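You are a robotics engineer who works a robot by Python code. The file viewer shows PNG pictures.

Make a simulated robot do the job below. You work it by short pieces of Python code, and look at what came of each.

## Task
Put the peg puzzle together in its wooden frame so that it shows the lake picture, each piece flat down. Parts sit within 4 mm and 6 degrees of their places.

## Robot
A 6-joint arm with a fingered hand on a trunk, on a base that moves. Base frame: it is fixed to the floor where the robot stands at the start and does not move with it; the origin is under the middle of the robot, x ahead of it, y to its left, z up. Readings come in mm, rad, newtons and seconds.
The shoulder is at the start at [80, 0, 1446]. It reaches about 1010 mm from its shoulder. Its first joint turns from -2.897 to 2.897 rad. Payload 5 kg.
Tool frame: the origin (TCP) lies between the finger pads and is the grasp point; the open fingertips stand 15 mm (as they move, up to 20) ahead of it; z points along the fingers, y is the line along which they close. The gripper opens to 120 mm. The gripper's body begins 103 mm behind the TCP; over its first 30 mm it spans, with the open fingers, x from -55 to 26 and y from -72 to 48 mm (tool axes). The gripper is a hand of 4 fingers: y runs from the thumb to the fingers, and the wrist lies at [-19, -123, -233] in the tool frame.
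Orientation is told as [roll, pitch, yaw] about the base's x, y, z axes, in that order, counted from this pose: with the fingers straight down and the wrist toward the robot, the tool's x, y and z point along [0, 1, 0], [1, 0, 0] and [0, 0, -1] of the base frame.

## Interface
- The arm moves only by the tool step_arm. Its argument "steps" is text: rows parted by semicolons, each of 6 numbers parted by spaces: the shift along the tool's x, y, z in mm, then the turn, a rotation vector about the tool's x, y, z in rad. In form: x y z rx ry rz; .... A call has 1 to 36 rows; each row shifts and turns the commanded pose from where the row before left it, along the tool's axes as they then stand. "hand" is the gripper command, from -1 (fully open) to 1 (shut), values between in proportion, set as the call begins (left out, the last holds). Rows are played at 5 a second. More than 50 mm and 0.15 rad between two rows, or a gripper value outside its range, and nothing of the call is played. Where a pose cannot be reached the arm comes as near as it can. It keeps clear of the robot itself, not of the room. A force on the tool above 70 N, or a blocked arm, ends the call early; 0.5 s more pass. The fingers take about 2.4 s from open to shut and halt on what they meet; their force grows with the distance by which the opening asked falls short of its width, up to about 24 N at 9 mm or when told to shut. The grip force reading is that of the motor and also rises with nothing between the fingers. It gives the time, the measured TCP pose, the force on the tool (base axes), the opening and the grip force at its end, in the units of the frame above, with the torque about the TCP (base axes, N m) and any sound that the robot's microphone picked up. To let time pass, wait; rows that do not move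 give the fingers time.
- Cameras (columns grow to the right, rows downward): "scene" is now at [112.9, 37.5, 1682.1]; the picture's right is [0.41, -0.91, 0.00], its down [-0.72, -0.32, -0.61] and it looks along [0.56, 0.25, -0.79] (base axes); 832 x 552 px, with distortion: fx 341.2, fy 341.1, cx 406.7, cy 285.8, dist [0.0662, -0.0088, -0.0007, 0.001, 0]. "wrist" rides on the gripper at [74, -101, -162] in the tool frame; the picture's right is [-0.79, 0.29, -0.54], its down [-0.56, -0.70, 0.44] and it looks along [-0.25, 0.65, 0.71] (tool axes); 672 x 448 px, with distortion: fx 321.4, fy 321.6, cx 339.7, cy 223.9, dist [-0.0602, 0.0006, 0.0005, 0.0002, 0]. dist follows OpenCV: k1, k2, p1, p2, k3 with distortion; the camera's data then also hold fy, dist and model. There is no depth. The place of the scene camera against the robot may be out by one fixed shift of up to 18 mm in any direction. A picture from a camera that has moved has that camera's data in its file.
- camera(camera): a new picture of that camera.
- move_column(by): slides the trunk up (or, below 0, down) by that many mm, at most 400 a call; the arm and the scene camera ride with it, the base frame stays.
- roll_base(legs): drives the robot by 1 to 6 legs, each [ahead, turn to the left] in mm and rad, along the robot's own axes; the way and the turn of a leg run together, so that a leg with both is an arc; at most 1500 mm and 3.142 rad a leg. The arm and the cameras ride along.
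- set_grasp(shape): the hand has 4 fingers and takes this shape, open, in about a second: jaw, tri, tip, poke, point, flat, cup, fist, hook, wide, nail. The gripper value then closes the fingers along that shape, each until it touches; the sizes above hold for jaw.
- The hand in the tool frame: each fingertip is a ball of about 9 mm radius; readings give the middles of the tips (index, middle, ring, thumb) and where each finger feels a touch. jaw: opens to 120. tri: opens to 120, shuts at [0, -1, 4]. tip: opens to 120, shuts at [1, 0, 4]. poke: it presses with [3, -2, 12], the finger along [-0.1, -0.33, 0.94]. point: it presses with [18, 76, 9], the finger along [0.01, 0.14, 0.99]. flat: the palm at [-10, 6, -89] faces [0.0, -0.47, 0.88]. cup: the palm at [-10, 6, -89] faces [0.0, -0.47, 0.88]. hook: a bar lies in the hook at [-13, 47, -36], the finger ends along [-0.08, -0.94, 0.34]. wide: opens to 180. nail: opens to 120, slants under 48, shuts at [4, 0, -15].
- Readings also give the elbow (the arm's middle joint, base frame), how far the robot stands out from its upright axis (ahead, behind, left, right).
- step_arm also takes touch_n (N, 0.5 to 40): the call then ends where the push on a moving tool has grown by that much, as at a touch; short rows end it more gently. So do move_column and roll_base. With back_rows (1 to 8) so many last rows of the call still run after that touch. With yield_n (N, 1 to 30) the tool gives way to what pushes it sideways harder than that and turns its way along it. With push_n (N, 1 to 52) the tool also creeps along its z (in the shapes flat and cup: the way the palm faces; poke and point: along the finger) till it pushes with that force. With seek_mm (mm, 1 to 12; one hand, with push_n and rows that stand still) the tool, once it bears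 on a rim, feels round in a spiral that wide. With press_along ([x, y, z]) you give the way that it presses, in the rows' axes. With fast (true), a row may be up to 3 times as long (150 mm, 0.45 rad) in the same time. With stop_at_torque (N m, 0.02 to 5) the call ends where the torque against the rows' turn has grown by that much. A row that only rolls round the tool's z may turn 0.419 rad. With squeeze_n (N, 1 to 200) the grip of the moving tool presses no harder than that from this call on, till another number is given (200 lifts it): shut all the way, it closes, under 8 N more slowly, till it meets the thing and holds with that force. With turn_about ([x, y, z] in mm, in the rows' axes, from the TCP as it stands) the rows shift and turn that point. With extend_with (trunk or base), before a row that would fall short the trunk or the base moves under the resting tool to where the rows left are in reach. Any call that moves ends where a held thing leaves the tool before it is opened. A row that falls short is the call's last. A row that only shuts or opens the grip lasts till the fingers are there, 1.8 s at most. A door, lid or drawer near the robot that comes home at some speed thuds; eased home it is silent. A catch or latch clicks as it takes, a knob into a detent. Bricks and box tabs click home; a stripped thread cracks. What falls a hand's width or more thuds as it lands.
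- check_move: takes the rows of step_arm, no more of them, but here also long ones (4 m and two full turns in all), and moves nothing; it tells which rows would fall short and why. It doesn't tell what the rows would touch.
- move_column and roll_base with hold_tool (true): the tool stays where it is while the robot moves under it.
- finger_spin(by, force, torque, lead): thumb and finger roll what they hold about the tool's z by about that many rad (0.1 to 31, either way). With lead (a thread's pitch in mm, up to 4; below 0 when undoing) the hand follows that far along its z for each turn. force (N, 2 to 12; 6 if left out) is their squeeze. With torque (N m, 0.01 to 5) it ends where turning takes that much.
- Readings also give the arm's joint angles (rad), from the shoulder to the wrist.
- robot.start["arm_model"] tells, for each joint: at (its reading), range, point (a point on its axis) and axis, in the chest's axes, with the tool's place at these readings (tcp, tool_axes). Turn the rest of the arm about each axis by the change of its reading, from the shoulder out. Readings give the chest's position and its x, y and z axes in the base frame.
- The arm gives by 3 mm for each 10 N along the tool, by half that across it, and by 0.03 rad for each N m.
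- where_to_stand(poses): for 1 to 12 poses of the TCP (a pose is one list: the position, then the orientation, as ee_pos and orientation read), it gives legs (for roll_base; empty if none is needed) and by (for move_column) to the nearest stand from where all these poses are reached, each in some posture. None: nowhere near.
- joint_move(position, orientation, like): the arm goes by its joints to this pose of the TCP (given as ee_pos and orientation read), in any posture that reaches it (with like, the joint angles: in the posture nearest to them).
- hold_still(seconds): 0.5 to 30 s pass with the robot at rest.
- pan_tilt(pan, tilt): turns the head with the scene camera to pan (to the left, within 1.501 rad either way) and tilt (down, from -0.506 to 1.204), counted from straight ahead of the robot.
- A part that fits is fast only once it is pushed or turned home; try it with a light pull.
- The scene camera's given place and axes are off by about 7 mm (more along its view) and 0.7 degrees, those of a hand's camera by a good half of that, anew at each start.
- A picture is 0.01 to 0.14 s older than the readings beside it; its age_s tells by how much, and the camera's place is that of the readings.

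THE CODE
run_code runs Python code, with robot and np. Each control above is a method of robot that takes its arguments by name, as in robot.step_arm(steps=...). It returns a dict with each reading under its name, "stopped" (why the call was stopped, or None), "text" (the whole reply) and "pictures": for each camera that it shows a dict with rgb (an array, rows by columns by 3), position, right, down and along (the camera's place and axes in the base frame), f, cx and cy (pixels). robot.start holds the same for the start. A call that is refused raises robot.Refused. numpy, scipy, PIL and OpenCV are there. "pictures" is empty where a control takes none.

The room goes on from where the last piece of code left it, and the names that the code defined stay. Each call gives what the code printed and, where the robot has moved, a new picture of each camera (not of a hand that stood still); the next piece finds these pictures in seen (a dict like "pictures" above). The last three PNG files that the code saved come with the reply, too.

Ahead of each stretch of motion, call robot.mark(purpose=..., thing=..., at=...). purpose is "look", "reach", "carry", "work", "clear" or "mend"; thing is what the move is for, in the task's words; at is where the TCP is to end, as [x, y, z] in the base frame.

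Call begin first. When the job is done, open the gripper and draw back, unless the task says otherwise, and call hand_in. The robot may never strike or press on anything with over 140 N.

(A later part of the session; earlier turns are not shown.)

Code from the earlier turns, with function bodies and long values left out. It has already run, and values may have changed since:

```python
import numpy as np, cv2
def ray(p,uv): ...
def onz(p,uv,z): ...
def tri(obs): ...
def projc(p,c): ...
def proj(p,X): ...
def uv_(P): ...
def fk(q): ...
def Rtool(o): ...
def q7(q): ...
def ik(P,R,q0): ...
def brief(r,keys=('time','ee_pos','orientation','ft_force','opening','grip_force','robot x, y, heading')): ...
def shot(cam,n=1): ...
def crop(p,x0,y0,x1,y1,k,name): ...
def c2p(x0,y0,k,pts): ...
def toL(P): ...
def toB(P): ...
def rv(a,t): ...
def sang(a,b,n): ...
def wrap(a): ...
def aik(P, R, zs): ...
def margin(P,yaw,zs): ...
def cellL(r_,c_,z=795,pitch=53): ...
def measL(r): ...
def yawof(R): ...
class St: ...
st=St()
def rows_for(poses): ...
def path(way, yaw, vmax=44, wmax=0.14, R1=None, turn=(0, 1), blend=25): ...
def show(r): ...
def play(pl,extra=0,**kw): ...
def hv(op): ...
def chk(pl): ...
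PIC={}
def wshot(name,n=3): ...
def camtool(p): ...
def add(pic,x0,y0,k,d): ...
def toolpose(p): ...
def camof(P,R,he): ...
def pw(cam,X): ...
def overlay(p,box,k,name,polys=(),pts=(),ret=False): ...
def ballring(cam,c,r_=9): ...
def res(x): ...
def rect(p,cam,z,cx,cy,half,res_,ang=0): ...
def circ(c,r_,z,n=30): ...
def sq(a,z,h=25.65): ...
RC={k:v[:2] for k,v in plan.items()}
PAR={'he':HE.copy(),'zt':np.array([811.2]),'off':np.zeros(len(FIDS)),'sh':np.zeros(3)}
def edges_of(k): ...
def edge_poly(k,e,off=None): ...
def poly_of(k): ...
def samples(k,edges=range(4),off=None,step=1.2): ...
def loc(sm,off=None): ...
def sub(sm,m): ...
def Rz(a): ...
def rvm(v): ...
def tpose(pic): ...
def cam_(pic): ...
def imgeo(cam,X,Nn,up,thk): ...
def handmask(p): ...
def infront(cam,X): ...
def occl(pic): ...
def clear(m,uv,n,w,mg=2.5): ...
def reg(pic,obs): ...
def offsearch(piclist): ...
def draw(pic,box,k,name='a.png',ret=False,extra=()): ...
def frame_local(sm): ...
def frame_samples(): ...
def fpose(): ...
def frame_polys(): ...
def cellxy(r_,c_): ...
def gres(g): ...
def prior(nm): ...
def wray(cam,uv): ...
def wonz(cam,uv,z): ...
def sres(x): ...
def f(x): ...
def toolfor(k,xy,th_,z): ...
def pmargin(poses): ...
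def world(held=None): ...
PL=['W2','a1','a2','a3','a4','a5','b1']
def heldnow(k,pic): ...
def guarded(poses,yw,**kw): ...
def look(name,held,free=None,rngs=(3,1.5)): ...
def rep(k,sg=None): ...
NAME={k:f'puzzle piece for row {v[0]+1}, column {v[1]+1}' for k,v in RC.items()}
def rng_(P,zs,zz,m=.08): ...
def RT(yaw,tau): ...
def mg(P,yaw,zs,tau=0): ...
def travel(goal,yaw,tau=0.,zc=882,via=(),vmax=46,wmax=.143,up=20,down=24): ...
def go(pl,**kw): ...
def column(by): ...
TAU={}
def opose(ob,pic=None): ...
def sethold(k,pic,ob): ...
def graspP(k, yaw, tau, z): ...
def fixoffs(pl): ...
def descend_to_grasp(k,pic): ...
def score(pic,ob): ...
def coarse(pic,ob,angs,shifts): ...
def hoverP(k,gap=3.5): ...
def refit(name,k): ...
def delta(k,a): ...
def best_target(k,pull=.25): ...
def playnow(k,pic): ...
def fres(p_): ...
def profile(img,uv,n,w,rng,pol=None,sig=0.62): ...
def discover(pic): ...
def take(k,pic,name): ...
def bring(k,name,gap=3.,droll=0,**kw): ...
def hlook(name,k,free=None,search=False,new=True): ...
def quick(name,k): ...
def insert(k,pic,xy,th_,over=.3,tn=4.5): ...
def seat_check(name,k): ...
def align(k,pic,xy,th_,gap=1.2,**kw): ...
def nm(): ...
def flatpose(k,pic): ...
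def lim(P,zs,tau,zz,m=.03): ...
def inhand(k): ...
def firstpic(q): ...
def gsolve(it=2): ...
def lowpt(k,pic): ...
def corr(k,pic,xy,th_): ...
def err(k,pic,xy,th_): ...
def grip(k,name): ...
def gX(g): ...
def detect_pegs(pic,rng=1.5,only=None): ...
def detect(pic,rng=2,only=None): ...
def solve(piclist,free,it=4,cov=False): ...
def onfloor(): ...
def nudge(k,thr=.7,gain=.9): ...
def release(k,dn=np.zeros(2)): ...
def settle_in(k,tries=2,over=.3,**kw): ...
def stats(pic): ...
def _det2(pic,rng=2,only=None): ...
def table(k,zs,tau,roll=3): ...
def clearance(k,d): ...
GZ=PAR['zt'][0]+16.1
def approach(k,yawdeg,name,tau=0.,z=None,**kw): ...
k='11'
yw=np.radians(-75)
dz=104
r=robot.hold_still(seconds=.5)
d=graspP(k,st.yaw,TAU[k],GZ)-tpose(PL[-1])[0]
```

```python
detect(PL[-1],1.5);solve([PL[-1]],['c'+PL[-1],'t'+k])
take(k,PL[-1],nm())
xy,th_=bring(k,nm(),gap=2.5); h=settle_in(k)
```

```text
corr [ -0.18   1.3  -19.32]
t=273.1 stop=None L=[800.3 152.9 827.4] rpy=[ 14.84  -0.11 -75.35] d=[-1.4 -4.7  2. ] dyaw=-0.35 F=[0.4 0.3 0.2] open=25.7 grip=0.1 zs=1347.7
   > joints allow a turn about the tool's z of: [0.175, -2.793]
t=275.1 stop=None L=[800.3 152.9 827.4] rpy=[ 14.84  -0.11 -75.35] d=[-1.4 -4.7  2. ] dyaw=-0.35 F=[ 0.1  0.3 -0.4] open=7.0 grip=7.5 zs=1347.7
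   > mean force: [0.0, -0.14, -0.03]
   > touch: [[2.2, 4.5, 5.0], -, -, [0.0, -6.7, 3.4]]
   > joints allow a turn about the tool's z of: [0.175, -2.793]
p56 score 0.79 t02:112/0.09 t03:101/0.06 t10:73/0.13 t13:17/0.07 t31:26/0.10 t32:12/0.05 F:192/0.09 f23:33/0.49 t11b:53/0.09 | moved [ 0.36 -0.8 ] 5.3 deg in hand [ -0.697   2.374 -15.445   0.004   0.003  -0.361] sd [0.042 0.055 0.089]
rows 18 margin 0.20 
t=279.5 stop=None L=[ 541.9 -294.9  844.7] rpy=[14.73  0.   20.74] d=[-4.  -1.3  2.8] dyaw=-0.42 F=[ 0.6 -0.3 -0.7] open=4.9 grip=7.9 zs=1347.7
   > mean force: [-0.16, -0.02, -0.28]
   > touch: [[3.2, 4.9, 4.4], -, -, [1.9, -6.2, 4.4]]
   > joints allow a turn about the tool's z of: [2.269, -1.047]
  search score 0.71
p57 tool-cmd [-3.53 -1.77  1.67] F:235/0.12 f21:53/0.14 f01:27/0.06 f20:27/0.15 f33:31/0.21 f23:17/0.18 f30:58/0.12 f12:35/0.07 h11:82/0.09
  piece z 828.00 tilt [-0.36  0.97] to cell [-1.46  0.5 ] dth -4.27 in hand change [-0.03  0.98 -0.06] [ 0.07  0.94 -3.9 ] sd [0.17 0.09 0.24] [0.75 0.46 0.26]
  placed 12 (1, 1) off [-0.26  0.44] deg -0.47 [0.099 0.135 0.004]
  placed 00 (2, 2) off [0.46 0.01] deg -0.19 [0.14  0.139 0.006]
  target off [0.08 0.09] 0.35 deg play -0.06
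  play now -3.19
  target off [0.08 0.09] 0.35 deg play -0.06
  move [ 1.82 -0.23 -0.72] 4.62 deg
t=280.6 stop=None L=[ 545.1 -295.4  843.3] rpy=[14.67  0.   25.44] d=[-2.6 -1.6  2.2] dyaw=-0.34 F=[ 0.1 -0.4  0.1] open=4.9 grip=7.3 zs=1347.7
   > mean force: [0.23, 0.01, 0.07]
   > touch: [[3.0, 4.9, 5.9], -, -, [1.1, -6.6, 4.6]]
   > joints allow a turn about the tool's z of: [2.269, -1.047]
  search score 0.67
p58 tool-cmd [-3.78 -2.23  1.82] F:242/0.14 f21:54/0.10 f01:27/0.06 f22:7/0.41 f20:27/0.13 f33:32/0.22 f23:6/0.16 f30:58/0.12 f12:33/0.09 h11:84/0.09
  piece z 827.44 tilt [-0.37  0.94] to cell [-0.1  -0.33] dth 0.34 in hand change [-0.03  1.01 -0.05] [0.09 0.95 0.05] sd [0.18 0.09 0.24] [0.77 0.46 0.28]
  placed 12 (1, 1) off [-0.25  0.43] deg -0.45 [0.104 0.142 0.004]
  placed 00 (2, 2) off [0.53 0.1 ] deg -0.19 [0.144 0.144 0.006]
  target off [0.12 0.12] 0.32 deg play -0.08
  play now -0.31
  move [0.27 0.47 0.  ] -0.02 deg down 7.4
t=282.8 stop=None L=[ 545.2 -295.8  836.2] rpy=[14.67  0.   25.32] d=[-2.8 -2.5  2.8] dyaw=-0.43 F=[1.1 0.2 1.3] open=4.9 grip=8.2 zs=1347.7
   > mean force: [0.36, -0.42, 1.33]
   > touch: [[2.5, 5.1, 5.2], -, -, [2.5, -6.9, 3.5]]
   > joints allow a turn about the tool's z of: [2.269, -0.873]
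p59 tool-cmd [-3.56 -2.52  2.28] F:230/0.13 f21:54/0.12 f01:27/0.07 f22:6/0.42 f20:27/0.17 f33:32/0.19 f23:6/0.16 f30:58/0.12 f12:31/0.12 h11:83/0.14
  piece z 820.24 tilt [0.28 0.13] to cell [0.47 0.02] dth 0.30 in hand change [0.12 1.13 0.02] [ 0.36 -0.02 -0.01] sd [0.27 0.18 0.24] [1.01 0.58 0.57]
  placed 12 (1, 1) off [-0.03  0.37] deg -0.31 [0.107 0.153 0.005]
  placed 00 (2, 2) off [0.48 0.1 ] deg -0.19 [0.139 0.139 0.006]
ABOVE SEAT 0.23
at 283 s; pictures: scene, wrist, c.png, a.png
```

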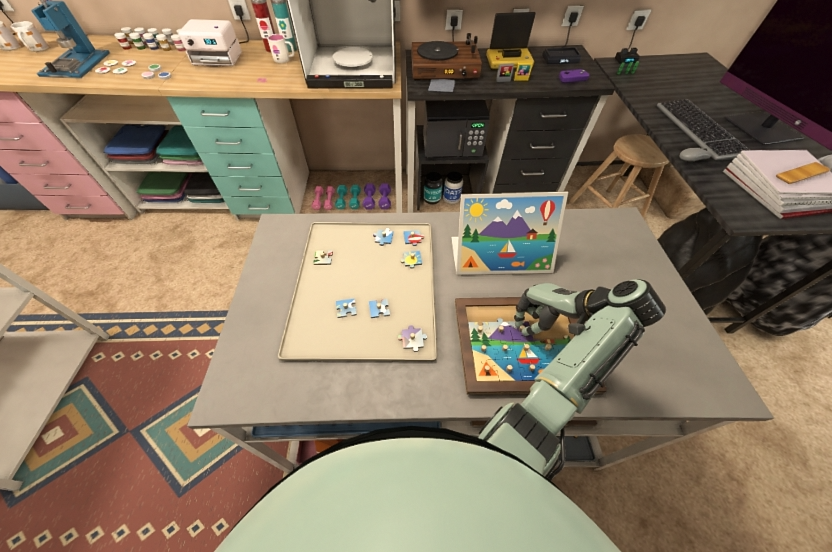

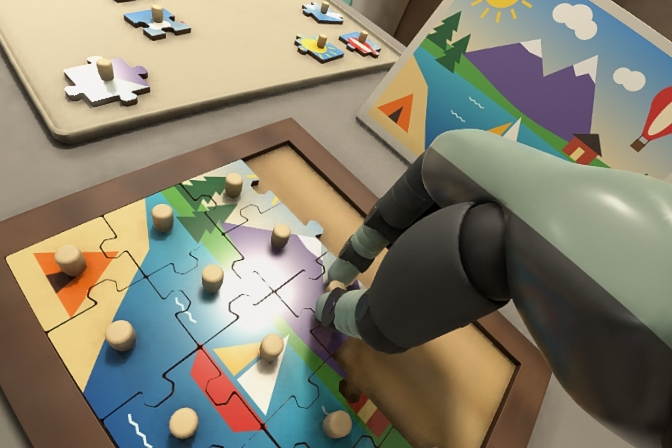

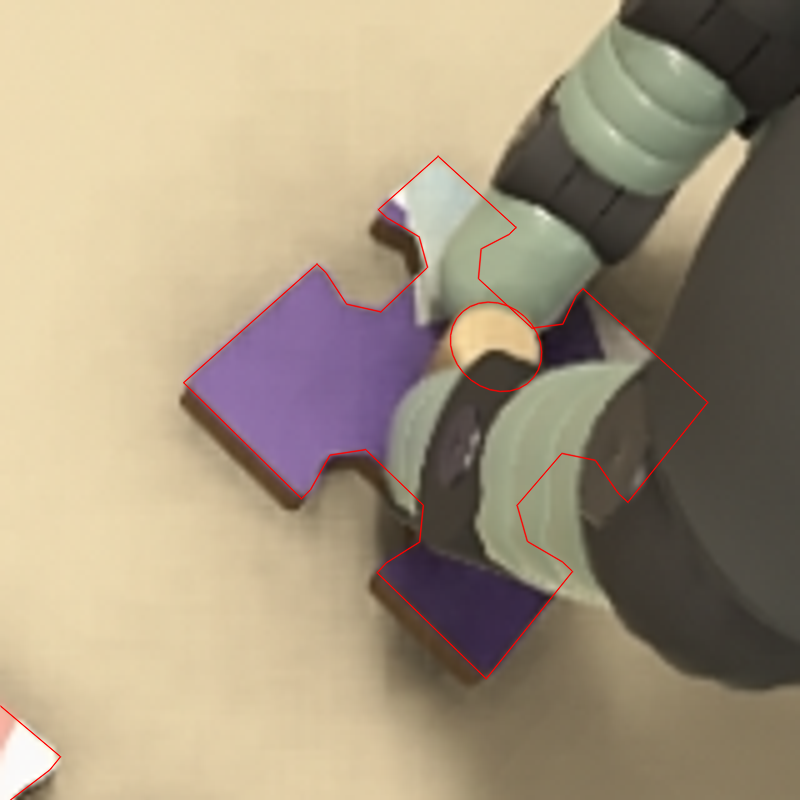

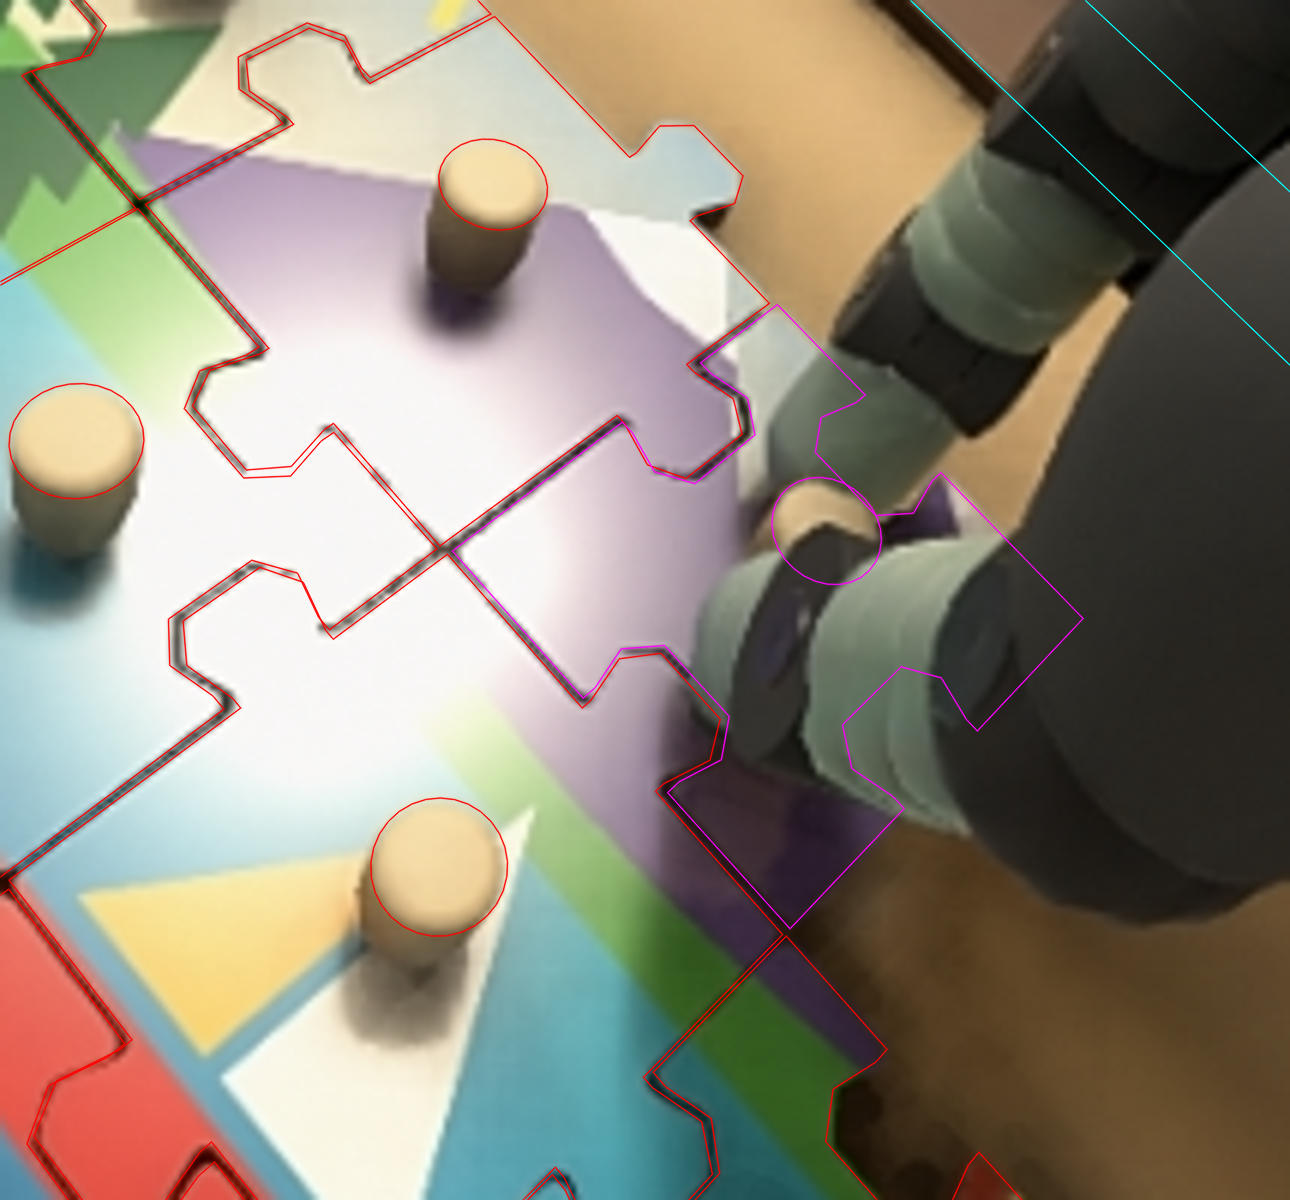

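```python
release(k,nudge(k,.85,.55)); sg=gsolve()
k='43'; approach(k,-66,nm(),tau=15,zc=876); take(k,PL[-1],nm())
xy,th_=bring(k,nm(),gap=2.5); h=settle_in(k)
```

```text
seated off [0.6  0.04] h 0.23 on floor
t=284.4 stop=None L=[ 544.7 -295.1  834.5] rpy=[14.67  0.06 25.32] d=[-3.3 -1.8  1.1] dyaw=-0.43 F=[-0.3  0.2  0.6] open=25.6 grip=0.0 zs=1347.7
   > mean force: [0.0, 0.01, 0.68]
   > touch: [-, -, -, [-7.4, -25.6, 13.8]]
   > joints allow a turn about the tool's z of: [2.269, -0.873]
p60 F:228/0.11 f21:54/0.09 f01:27/0.03 f22:6/0.23 f20:27/0.07 f33:29/0.16 f23:6/0.03 f30:58/0.12 f12:31/0.09
  placed 11 (1, 2) off [0.6  0.04] deg 0.30 [0.5   0.5   0.012]
  placed 12 (1, 1) off [0.08 0.42] deg -0.07 
  placed 00 (2, 2) off [0.5 0.1] deg -0.19 
he [-0.311 -1.351  1.891] [-0.044  0.348  0.38 ] zt [811.089] F [ 516.039 -293.216    0.008] [104.269 130.214  24.519] [819.977 820.094]
 placed: (3, 0):(-0.35,0.40,-0.35) (3, 1):(-0.08,0.21,0.21) (3, 2):(0.47,0.01,-0.37) (3, 3):(-0.02,0.23,0.66) (3, 4):(0.22,-0.33,0.74) (2, 0):(-0.27,0.10,-0.06) (2, 1):(-0.06,0.35,0.29) (2, 2):(0.51,0.13,-0.19) (2, 3):(0.38,0.46,-0.38) (2, 4):(0.07,0.01,0.76) (1, 0):(0.18,0.49,-0.67) (1, 1):(0.13,0.42,0.24) (1, 2):(0.57,0.06,0.30)
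rows 16 margin 0.20 
t=288.1 stop=None L=[526.2 -19.7 833.5] rpy=[ 15.13   0.06 -66.3 ] d=[-2.  -2.   3.3] dyaw=-0.30 F=[ 1.  -0.3  0. ] open=25.0 grip=0.1 zs=1347.7
   > mean force: [-0.2, 0.07, 0.06]
   > joints allow a turn about the tool's z of: [0.524, -2.793]
p61 tool [526.16 -20.38 832.09] minus cmd [-2.09 -2.72  1.89] t02:29/0.17 t03:99/0.09 t13:101/0.11 t31:8/0.21 t32:114/0.08 t43:55/0.10 F:233/0.10 f23:37/0.32
to go [ 0.93  0.82 -5.32]
corr [ 0.93  0.82 -5.32]
t=288.9 stop=None L=[526.9 -17.9 827. ] rpy=[ 15.13   0.06 -66.19] d=[-2.3 -1.1  2.1] dyaw=-0.19 F=[-0.6 -0.2 -0.2] open=25.0 grip=0.0 zs=1347.7
   > joints allow a turn about the tool's z of: [0.524, -2.793]
t=291.0 stop=None L=[527.  -17.9 827. ] rpy=[ 15.13   0.06 -66.19] d=[-2.2 -1.   2.1] dyaw=-0.19 F=[-0.8 -0.4  1. ] open=5.9 grip=7.8 zs=1347.7
   > mean force: [0.09, -0.05, 0.04]
   > touch: [[1.9, 2.3, 4.7], -, -, [-0.5, -9.2, 3.6]]
   > joints allow a turn about the tool's z of: [0.524, -2.793]
p62 score 0.84 t02:30/0.15 t03:101/0.13 t13:101/0.12 t31:7/0.31 t32:114/0.09 F:233/0.08 f41:7/0.06 f23:48/0.30 t43b:66/0.09 | moved [-0.96  1.96] 2.0 deg in hand [ -2.822   1.378 -15.459  -0.002  -0.001  -0.315] sd [0.076 0.052 0.145]
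rows 15 margin 0.24 
t=294.7 stop=None L=[ 543.9 -346.   845.3] rpy=[14.95  0.17 18.16] d=[-4.1 -2.   3.3] dyaw=-0.32 F=[-0.3 -1.   0.2] open=4.6 grip=8.6 zs=1347.7
   > mean force: [0.06, -0.21, -0.23]
   > touch: [[1.7, 3.3, 5.2], -, -, [0.7, -8.2, 3.8]]
   > joints allow a turn about the tool's z of: [2.443, -0.698]
  search score 0.58
p63 tool-cmd [-4.28 -2.1   2.26] F:221/0.07 f21:12/0.10 f01:24/0.05 f22:19/0.10 f20:27/0.07 f23:40/0.27 f30:58/0.12 f12:31/0.04 f11:26/0.09 h43:88/0.13
  piece z 828.72 tilt [-0.96  1.4 ] to cell [-2.18 -0.75] dth -0.89 in hand change [-0.27  0.07 -0.04] [-0.27  1.59 -0.59] sd [0.19 0.11 0.23] [0.74 0.56 0.27]
  placed 11 (1, 2) off [ 0.7  -0.02] deg 0.18 [0.113 0.145 0.005]
  placed 33 (2, 3) off [0.37 0.53] deg -0.38 [0.115 0.123 0.006]
  target off [ 0.4  -0.08] -0.63 deg play 0.25
  play now -2.23
  target off [ 0.4  -0.08] -0.63 deg play 0.25
  move [ 2.66  0.74 -1.06] 0.26 deg
t=295.8 stop=None L=[ 546.4 -344.6  842.7] rpy=[14.95  0.11 18.68] d=[-4.3 -1.3  1.8] dyaw=-0.07 F=[-0.4  0.8 -0.5] open=4.6 grip=7.5 zs=1347.7
   > mean force: [0.19, 0.04, -0.2]
   > touch: [[2.6, 3.2, 5.4], -, -, [1.1, -8.0, 4.1]]
   > joints allow a turn about the tool's z of: [2.443, -0.698]
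  search score 0.61
p64 tool-cmd [-4.16 -1.7   1.7 ] F:222/0.08 f21:11/0.10 f01:21/0.06 f22:20/0.05 f20:27/0.10 f33:6/0.08 f23:38/0.19 f30:58/0.12 f12:31/0.08 f11:26/0.13 h43:74/0.08
  piece z 827.09 tilt [-1.24  1.49] to cell [0.59 0.3 ] dth -0.59 in hand change [-0.32  0.01 -0.05] [-0.48  1.8  -0.16] sd [0.18 0.11 0.23] [0.71 0.54 0.28]
  placed 11 (1, 2) off [ 0.74 -0.01] deg 0.20 [0.112 0.14  0.005]
  placed 33 (2, 3) off [0.3  0.51] deg -0.39 [0.11  0.121 0.006]
  target off [ 0.4  -0.11] -0.67 deg play 0.26
  play now -0.11
  move [-0.1  -0.34  0.  ] -0.08 deg down 7.0
t=298.0 stop=None L=[ 547.1 -346.1  836.1] rpy=[14.95  0.11 18.68] d=[-3.4 -2.5  2.5] dyaw=0.01 F=[0.1 0.2 0.5] open=4.6 grip=8.3 zs=1347.7
   > mean force: [0.26, -0.04, 1.23]
   > touch: [[1.0, 3.2, 4.9], -, -, [1.6, -8.2, 3.9]]
   > joints allow a turn about the tool's z of: [2.443, -0.698]
p65 tool-cmd [-3.88 -2.1   2.21] F:228/0.07 f21:9/0.07 f01:17/0.05 f22:18/0.06 f20:27/0.07 f23:37/0.22 f30:58/0.10 f12:31/0.09 f11:26/0.11 h43:81/0.19
  piece z 820.36 tilt [ 0.29 -0.71] to cell [ 0.64 -0.18] dth -0.74 in hand change [-0.37  0.29  0.01] [ 0.24 -0.74 -0.16] sd [0.25 0.15 0.24] [0.99 0.64 0.45]
  placed 11 (1, 2) off [0.74 0.01] deg 0.15 [0.109 0.141 0.005]
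  placed 33 (2, 3) off [0.33 0.52] deg -0.38 [0.116 0.12  0.006]
ABOVE SEAT 0.27
at 298 s; pictures: scene, wrist, b.png, c.png, a.png
```

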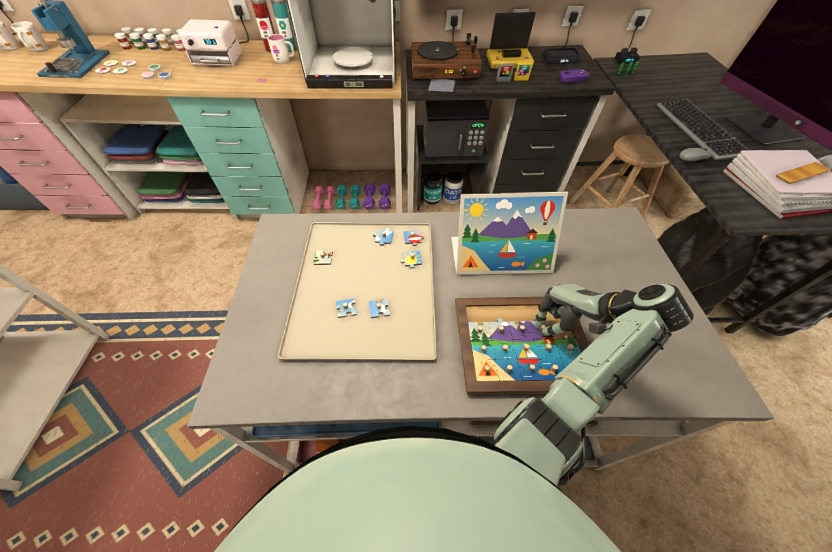

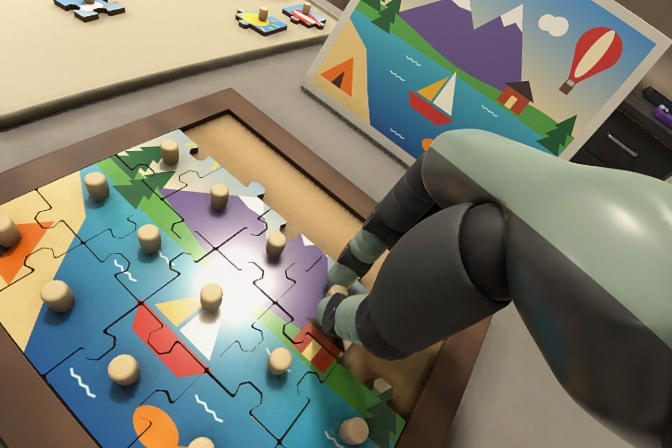

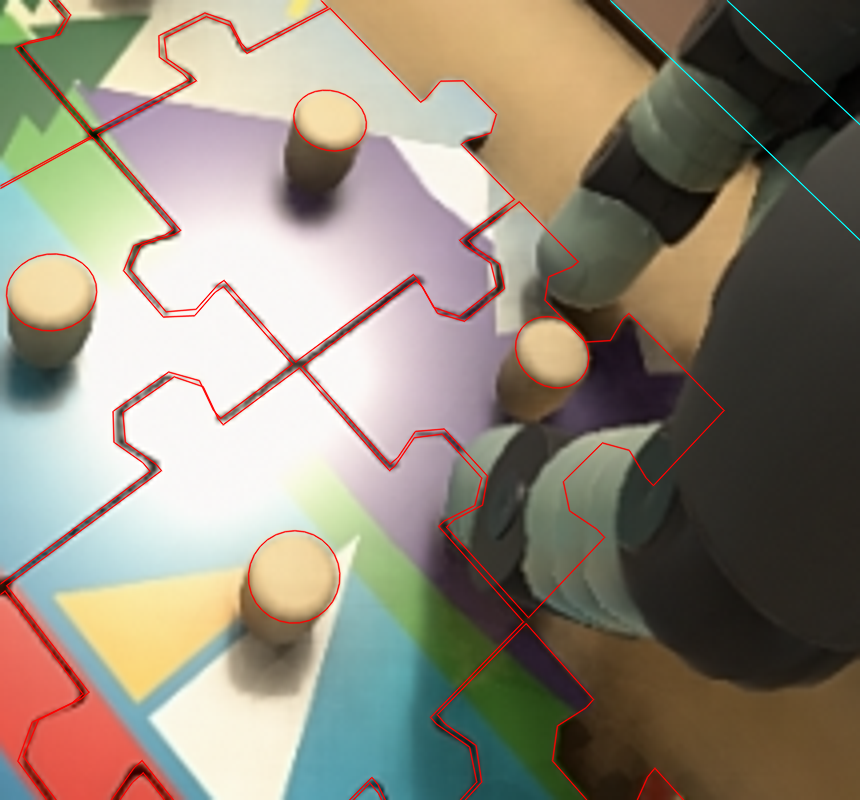

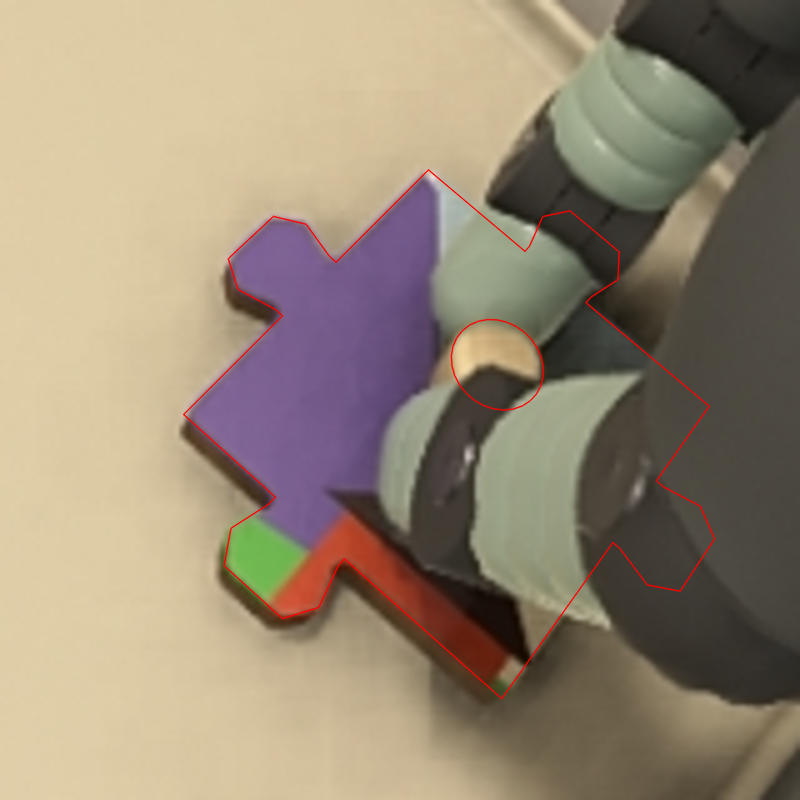

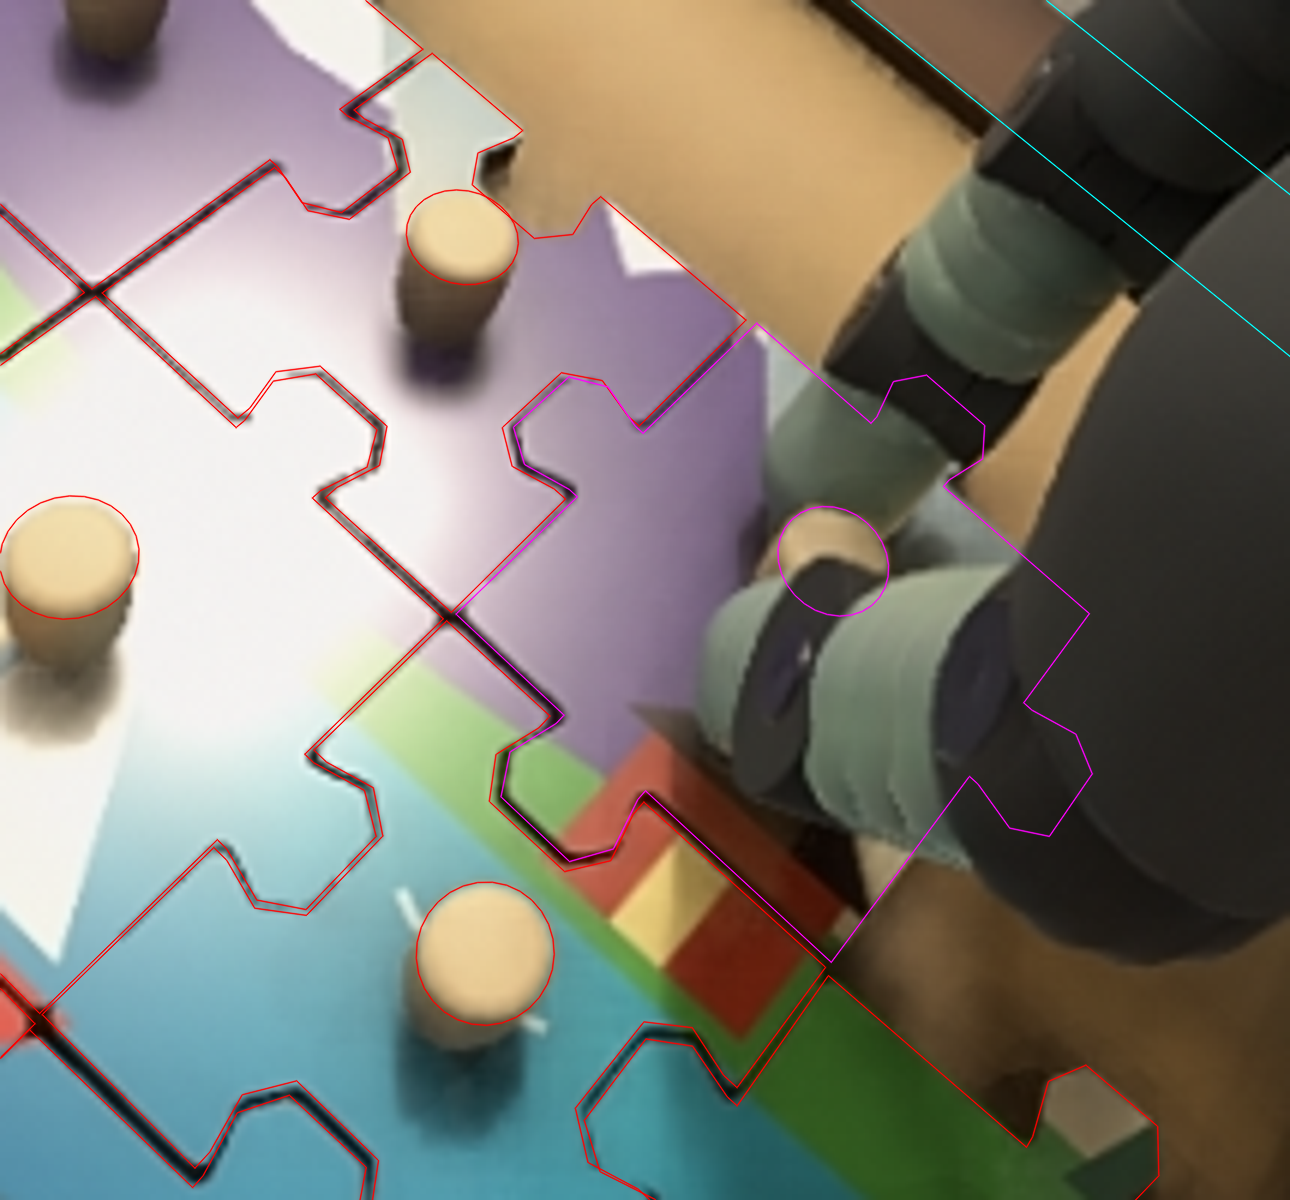

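```python
release(k,nudge(k,.85,.55)); sg=gsolve()
k='10'; approach(k,-60,nm(),tau=15,zc=872); take(k,PL[-1],nm())
xy,th_=bring(k,nm(),gap=2.5,zc=876); h=settle_in(k)
```

```text
seated off [ 0.79 -0.17] h 0.27 on floor
t=299.9 stop=None L=[ 547.2 -346.2  835.7] rpy=[14.95  0.11 18.68] d=[-3.3 -2.5  2.1] dyaw=0.01 F=[ 1.1 -0.4  0.1] open=26.1 grip=0.1 zs=1347.7
   > mean force: [-0.18, -0.05, 0.58]
   > joints allow a turn about the tool's z of: [2.443, -0.698]
p66 F:226/0.06 f21:9/0.10 f01:17/0.04 f22:22/0.06 f20:27/0.09 f23:37/0.19 f30:58/0.10 f12:31/0.07 f11:26/0.13
  placed 43 (1, 3) off [ 0.91 -0.08] deg -0.74 [0.252 0.235 0.012]
  placed 11 (1, 2) off [ 0.8  -0.03] deg 0.07 
  placed 33 (2, 3) off [0.33 0.56] deg -0.38 
he [-0.283 -1.321  1.929] [-0.043  0.344  0.376] zt [811.034] F [ 516.058 -293.256    0.008] [104.289 130.26   24.53 ] [819.907 820.065]
 placed: (3, 0):(-0.37,0.43,-0.34) (3, 1):(-0.09,0.21,0.20) (3, 2):(0.47,-0.01,-0.32) (3, 3):(0.07,0.28,0.82) (3, 4):(0.20,-0.31,0.83) (2, 0):(-0.25,0.13,-0.07) (2, 1):(-0.05,0.37,0.29) (2, 2):(0.36,0.07,-0.19) (2, 3):(0.32,0.59,-0.38) (2, 4):(0.03,0.17,0.67) (1, 0):(0.19,0.51,-0.68) (1, 1):(0.15,0.38,0.30) (1, 2):(0.80,-0.04,-0.03) (1, 3):(0.92,-0.07,-0.74)
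rows 20 margin 0.17 
t=304.6 stop=None L=[803.3 242.8 832. ] rpy=[ 14.95  -0.11 -60.4 ] d=[-1.  -3.   1.8] dyaw=-0.40 F=[-0.5  0.2 -0.3] open=25.6 grip=0.0 zs=1347.7
   > mean force: [0.05, 0.04, -0.17]
   > joints allow a turn about the tool's z of: [0.175, -2.443]
p67 tool [803.05 241.87 830.86] minus cmd [-1.27 -3.91  0.66] t02:69/0.14 t03:46/0.04 t10:54/0.13 t31:42/0.08
to go [ 0.16  1.91 -4.13]
corr [ 0.16  1.91 -4.13]
t=305.5 stop=None L=[802.4 244.5 827.1] rpy=[ 14.84  -0.11 -60.4 ] d=[-2.1 -3.2  1. ] dyaw=-0.40 F=[ 0.6  0.1 -0.8] open=25.6 grip=0.0 zs=1347.7
   > joints allow a turn about the tool's z of: [0.175, -2.443]
t=307.2 stop=None L=[802.3 244.7 827.2] rpy=[ 14.84  -0.11 -60.4 ] d=[-2.1 -3.   1.1] dyaw=-0.40 F=[-1.   0.6 -0.9] open=8.0 grip=7.7 zs=1347.7
   > mean force: [-0.2, -0.1, 0.14]
   > touch: [[2.1, 3.8, 5.2], -, -, [0.3, -7.4, 3.1]]
   > joints allow a turn about the tool's z of: [0.175, -2.443]
p68 score 0.80 t02:66/0.11 t03:49/0.06 t31:35/0.09 F:8/0.20 t10b:54/0.14 | moved [-0.49  0.65] 7.2 deg in hand [ -1.367   1.936 -16.257   0.002   0.003  -0.389] sd [0.202 0.209 0.196]
rows 21 margin 0.20 
t=312.2 stop=None L=[ 543.3 -398.6  843.4] rpy=[14.9   0.06 22.46] d=[-4.  -1.7  0.7] dyaw=-0.27 F=[ 0.8 -0.6 -0.7] open=7.8 grip=8.0 zs=1347.7
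   > mean force: [-0.37, 0.02, -0.32]
   > touch: [[2.0, 3.7, 4.8], -, -, [1.4, -6.8, 3.9]]
   > joints allow a turn about the tool's z of: [2.967, -0.349]
  search score 0.57
p69 tool-cmd [-4.35 -2.11  0.9 ] F:242/0.07 f21:8/0.12 f22:17/0.26 f40:27/0.37 f41:6/0.46 f20:22/0.14 f23:25/0.12 f30:52/0.10 f12:29/0.06 f11:28/0.12 f43:32/0.05 h10:72/0.24
  piece z 827.30 tilt [-1.14  1.75] to cell [-2.3  -0.45] dth -3.66 in hand change [-0.24  0.41 -0.06] [-0.22  1.96 -3.39] sd [0.21 0.12 0.24] [0.87 0.52 0.35]
  placed 43 (1, 3) off [ 1.13 -0.12] deg -0.66 [0.109 0.14  0.004]
  placed 23 (2, 4) off [-0.08  0.28] deg 0.73 [0.125 0.092 0.005]
  target off [0.32 0.11] -0.84 deg play 0.12
  play now -3.65
  target off [0.32 0.11] -0.84 deg play 0.12
  move [2.79 0.74 0.52] 2.82 deg
t=313.3 stop=None L=[ 547.1 -397.8  845.2] rpy=[14.95  0.11 25.15] d=[-3.  -1.7  2. ] dyaw=-0.40 F=[ 0.4 -0.5 -0.1] open=7.8 grip=8.3 zs=1347.7
   > mean force: [-0.22, 0.16, -0.14]
   > touch: [[1.3, 4.2, 5.6], -, -, [1.3, -6.8, 3.7]]
   > joints allow a turn about the tool's z of: [2.967, -0.175]
  search score 0.61
p70 tool-cmd [-4.08 -1.88  1.34] F:242/0.07 f21:10/0.07 f01:5/0.10 f22:20/0.26 f40:27/0.41 f41:8/0.28 f20:21/0.12 f23:47/0.09 f30:52/0.12 f12:30/0.06 f11:28/0.12 f43:31/0.09 h10:67/0.14
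  piece z 828.27 tilt [-0.88  1.78] to cell [0.66 0.48] dth -0.93 in hand change [-0.25  0.47 -0.05] [0.   1.87 0.01] sd [0.22 0.12 0.24] [0.9  0.52 0.34]
  placed 43 (1, 3) off [ 1.11 -0.15] deg -0.70 [0.107 0.141 0.004]
  placed 23 (2, 4) off [-0.06  0.25] deg 0.51 [0.097 0.092 0.004]
  target off [0.32 0.04] -0.78 deg play 0.20
  play now -0.19
  move [-0.23 -0.38  0.  ] 0.14 deg down 8.2
t=315.5 stop=None L=[ 546.4 -398.3  837.1] rpy=[14.9   0.   25.67] d=[-3.4 -1.8  2.4] dyaw=-0.02 F=[ 0.6  1.  -0.4] open=7.2 grip=8.3 zs=1347.7
   > mean force: [-0.11, -0.02, 0.6]
   > touch: [[1.0, 4.1, 5.0], -, -, [1.2, -7.4, 4.2]]
   > joints allow a turn about the tool's z of: [2.967, -0.175]
p71 tool-cmd [-3.87 -1.22  1.91] F:236/0.07 f21:10/0.07 f22:18/0.23 f40:27/0.50 f41:8/0.25 f20:20/0.23 f23:26/0.13 f30:50/0.10 f12:30/0.08 f11:28/0.12 f43:32/0.13 h10:58/0.36
  piece z 820.34 tilt [-0.14 -0.28] to cell [0.34 0.16] dth -1.30 in hand change [-0.75  0.07 -0.04] [-0.24 -0.28 -0.84] sd [0.32 0.28 0.25] [1.09 0.79 0.82]
  placed 43 (1, 3) off [1.12 0.05] deg -0.37 [0.108 0.138 0.004]
  placed 23 (2, 4) off [-0.01  0.17] deg 0.60 [0.13  0.092 0.005]
ABOVE SEAT 0.28
at 316 s; pictures: scene, wrist, b.png, c.png, a.png
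```

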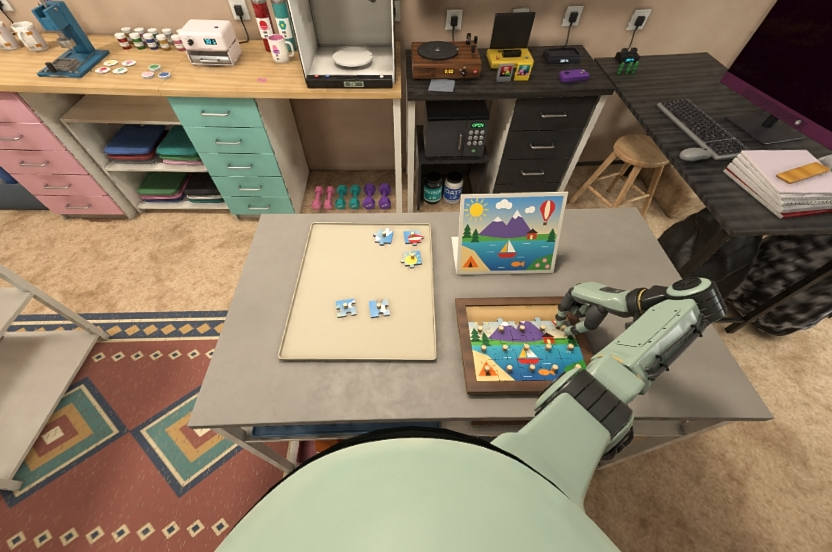

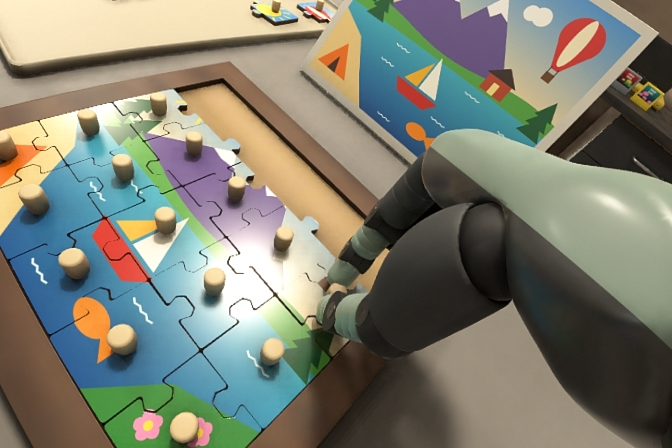

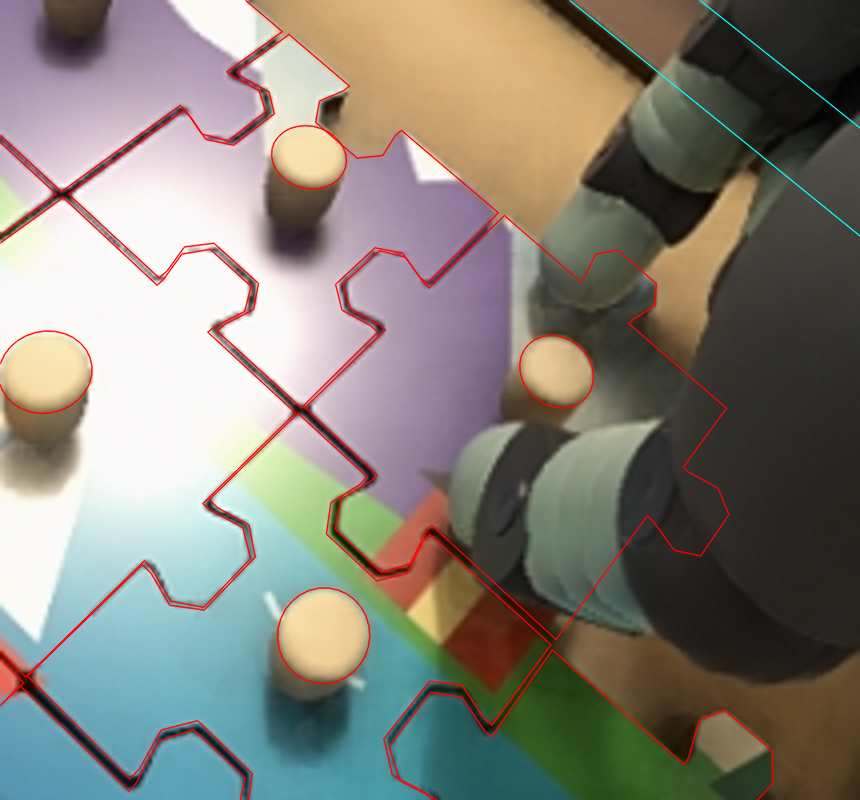

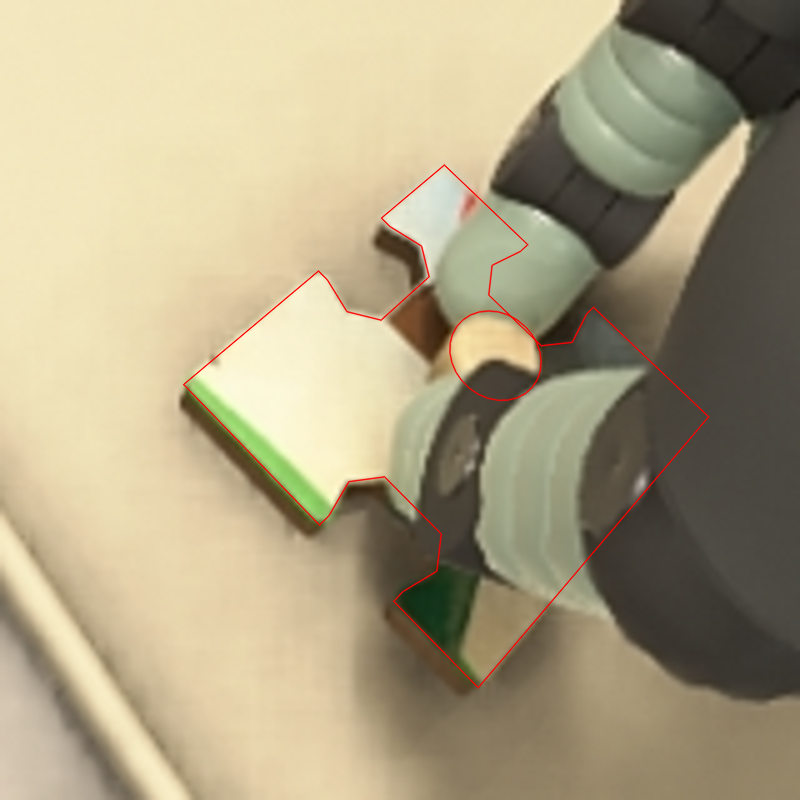

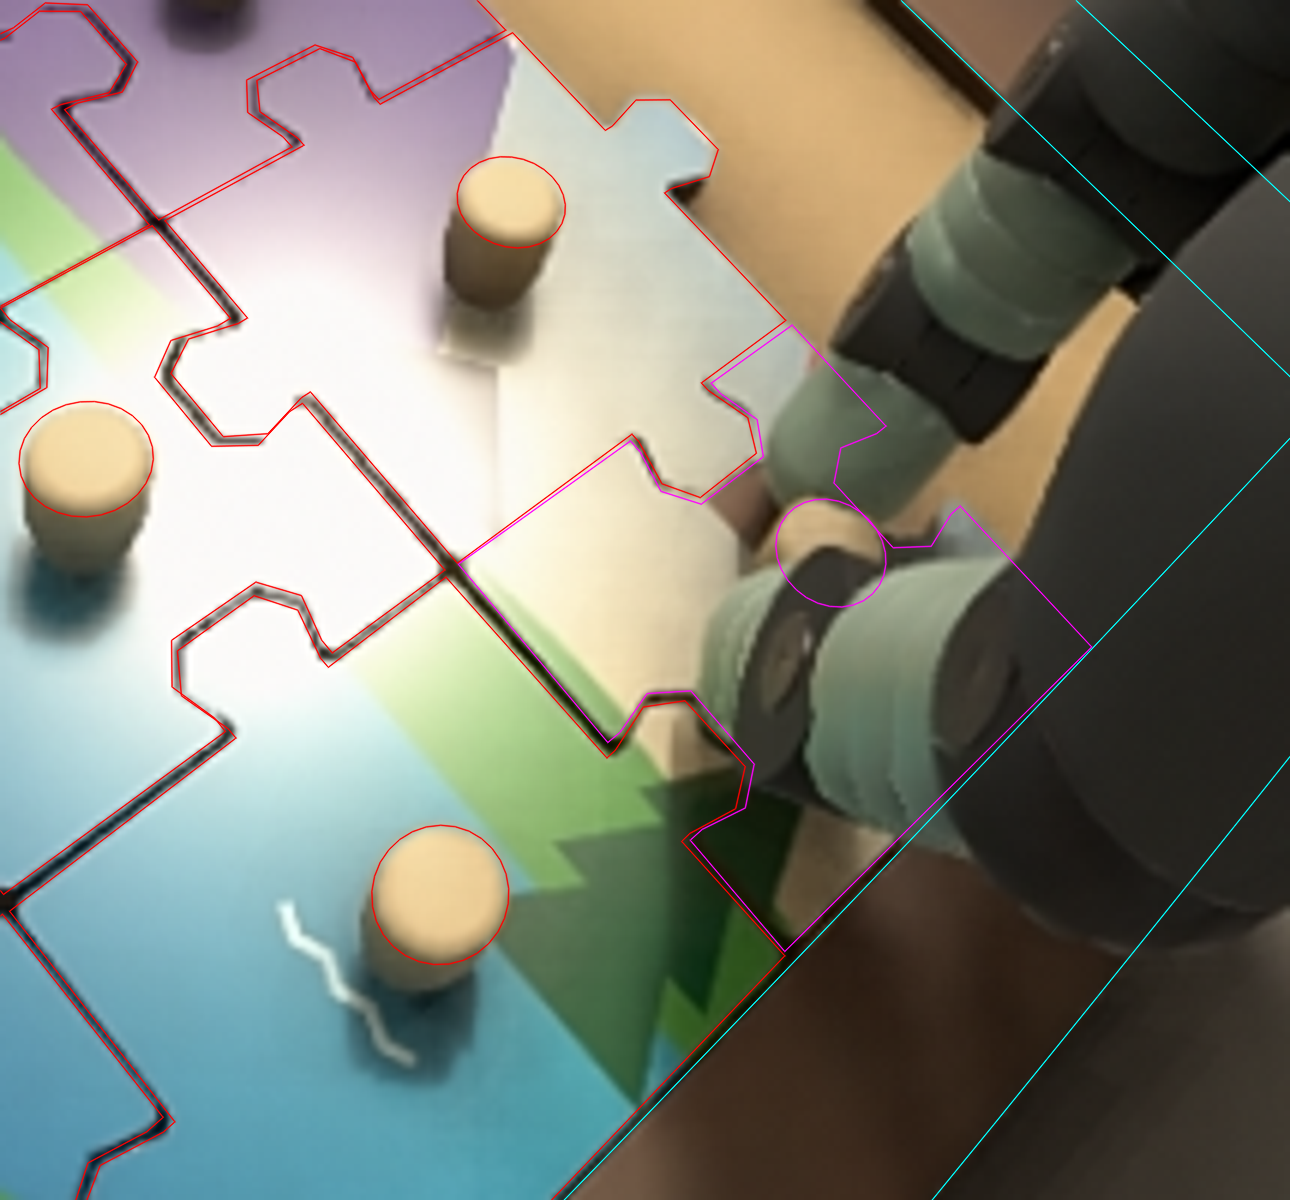

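```python
import itertools
HB=np.array([[x,y,z] for x in np.linspace(-60,29,4) for y in np.linspace(-80,77,6) for z in np.linspace(-155,13,6)])
def boxd(p): 
    lo=np.array([725,-433,790]);hi=np.array([860,-147,1005]);return np.linalg.norm(np.maximum(0,np.maximum(lo-p,p-hi)),axis=-1)
def clear(pl):
    m=[]
    for P,R in pl:
        m.append([boxd(P+HB@R.T).min(),boxd(P+R@np.array([74,-101,-162.]))-35,boxd(P+R@np.array([-19,-123,-233.]))-50])
    return np.array(m).min(0).round(0)
import copy
def sim(k,yd,tau,via1=(),via2=(),zc=872,start=None):
    sv=(st.P.copy(),st.R.copy(),st.yaw,st.tilt)
    try:
        if start is not None: st.P,st.yaw,st.tilt=start[0].copy(),start[1],(0,start[2]);st.R=RT(st.yaw,start[2])
        yw=np.radians(yd);t=np.radians(tau)
        a=travel(graspP(k,yw,t,GZ+4.5),yw,t,zc=zc,via=via1)
        st.P=graspP(k,yw,t,GZ);st.yaw=yw;st.tilt=(0,t);st.R=RT(yw,t)
        y2=wrap(yw+PAR['F'][2]-PAR['t'+k][2]);g=np.r_[cellxy(*RC[k]),843]
        b=travel(g,y2,t,zc=zc+4,via=via2)
        print(k,PAR['t'+k].round(1),'yaw',yd,'->',round(np.degrees(y2)),'tau',tau,'| rows',len(a[0]),len(b[0]),'clear',clear(a[0]),clear(b[0]),'margin %.2f %.2f'%(pmargin(a[0]),pmargin(b[0])))
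        return (g-[0,0,8],y2,t)
    finally: st.P,st.R,st.yaw,st.tilt=sv
e=sim('13',-65,0,via1=[(620,-60,872)],via2=[(660,-50,876)])
e=sim('13',-65,10,via1=[(620,-60,872)],via2=[(660,-50,876)])
e=sim('13',-60,15,via1=[(620,-60,872)],via2=[(660,-50,876)])
e2=sim('31',-15,0,start=e)
e2=sim('31',-15,15,start=e)
e2=sim('31',0,0,start=e)
e3=sim('02',-60,22,start=e2,via1=[(650,-40,872)],via2=[(660,-40,876)])
e4=sim('32',30,0,start=e3)
e5=sim('03',-10,0,start=e4,via1=[(610,-40,872)],via2=[(610,-40,876)])
e5=sim('03',-30,15,start=e4,via1=[(610,-40,872)],via2=[(610,-40,876)])
```

```text
13 [798.1 -23.8  -1.5] yaw -65 -> 19 tau 0 | rows 17 15 clear [  9. 187. 182.] [  7. 190. 179.] margin 0.26 0.40
13 [798.1 -23.8  -1.5] yaw -65 -> 19 tau 10 | rows 17 15 clear [  5. 184. 167.] [  0. 180. 166.] margin 0.26 0.33
13 [798.1 -23.8  -1.5] yaw -60 -> 24 tau 15 | rows 17 15 clear [  0. 177. 152.] [  0. 172. 153.] margin 0.26 0.27
31 [622.3 160.    0.2] yaw -15 -> -25 tau 0 | rows 14 15 clear [ 22. 202. 172.] [ 42. 158. 211.] margin 0.28 0.43
31 [622.3 160.    0.2] yaw -15 -> -25 tau 15 | rows 14 15 clear [ 22. 202. 172.] [ 41. 176. 230.] margin 0.27 0.53
31 [622.3 160.    0.2] yaw 0 -> -10 tau 0 | rows 14 15 clear [ 22. 202. 172.] [ 46. 184. 215.] margin 0.27 0.49
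02 [889.9  64.   -1.7] yaw -60 -> 40 tau 22 | rows 16 18 clear [ 18. 168. 180.] [  0. 160. 116.] margin 0.18 0.16
32 [620.2  70.1   1.7] yaw 30 -> -69 tau 0 | rows 14 17 clear [  0. 179. 117.] [ 36.  63. 156.] margin 0.14 0.45
03 [887.8 -25.8   1.7] yaw -10 -> -106 tau 0 | rows 18 20 clear [20. 64. 87.] [18. -4. 85.] margin 0.11 0.13
03 [887.8 -25.8   1.7] yaw -30 -> -126 tau 15 | rows 18 20 clear [ 0. 64. 72.] [ 0. 14. 75.] margin 0.26 0.26
at 316 s; pictures: none, as the robot has not moved
```

```python
import types
def tri2(obs):
    A=np.zeros((3,3));b=np.zeros(3)
    for n,uv in obs:
        cam=cam_(n);d=np.array(wray(cam,np.array(uv,float))).reshape(-1)[-3:];d/=np.linalg.norm(d);o=cam[0]
        M=np.eye(3)-np.outer(d,d);A+=M;b+=M@o
    return np.linalg.solve(A,b)
print(cam_('p71'))
BL=tri2([('p71',(300,72)),('p65',(301,87)),('p59',(356,119)),('p55',(503,140))]);print('BL',BL)
TR=tri2([('p71',(658,32)),('p65',(659,44))]);print('TR',TR)
TL=np.array([0,0,0.])
X=np.array([[725,-147,800],[725,-433,800],[790,-433,1005],[790,-147,1005],[725,-147,800.]])
from PIL import Image
ims=[]
for n in ['p53','p55','p59','p71']:
    im=PIC[n]['rgb'].copy();ims.append(im)
Image.fromarray(np.vstack([np.hstack(ims[:2]),np.hstack(ims[2:])])).save('a.png')
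```

```text
(array([ 440.585, -415.03 , 1010.188]), array([[ 0.657, -0.683,  0.32 ],
       [-0.442, -0.692, -0.571],
       [ 0.612,  0.234, -0.756]]))
BL [ 726.514 -169.195  820.213]
TR [ 887.732 -430.316  998.478]
at 316 s; pictures: a.png
```

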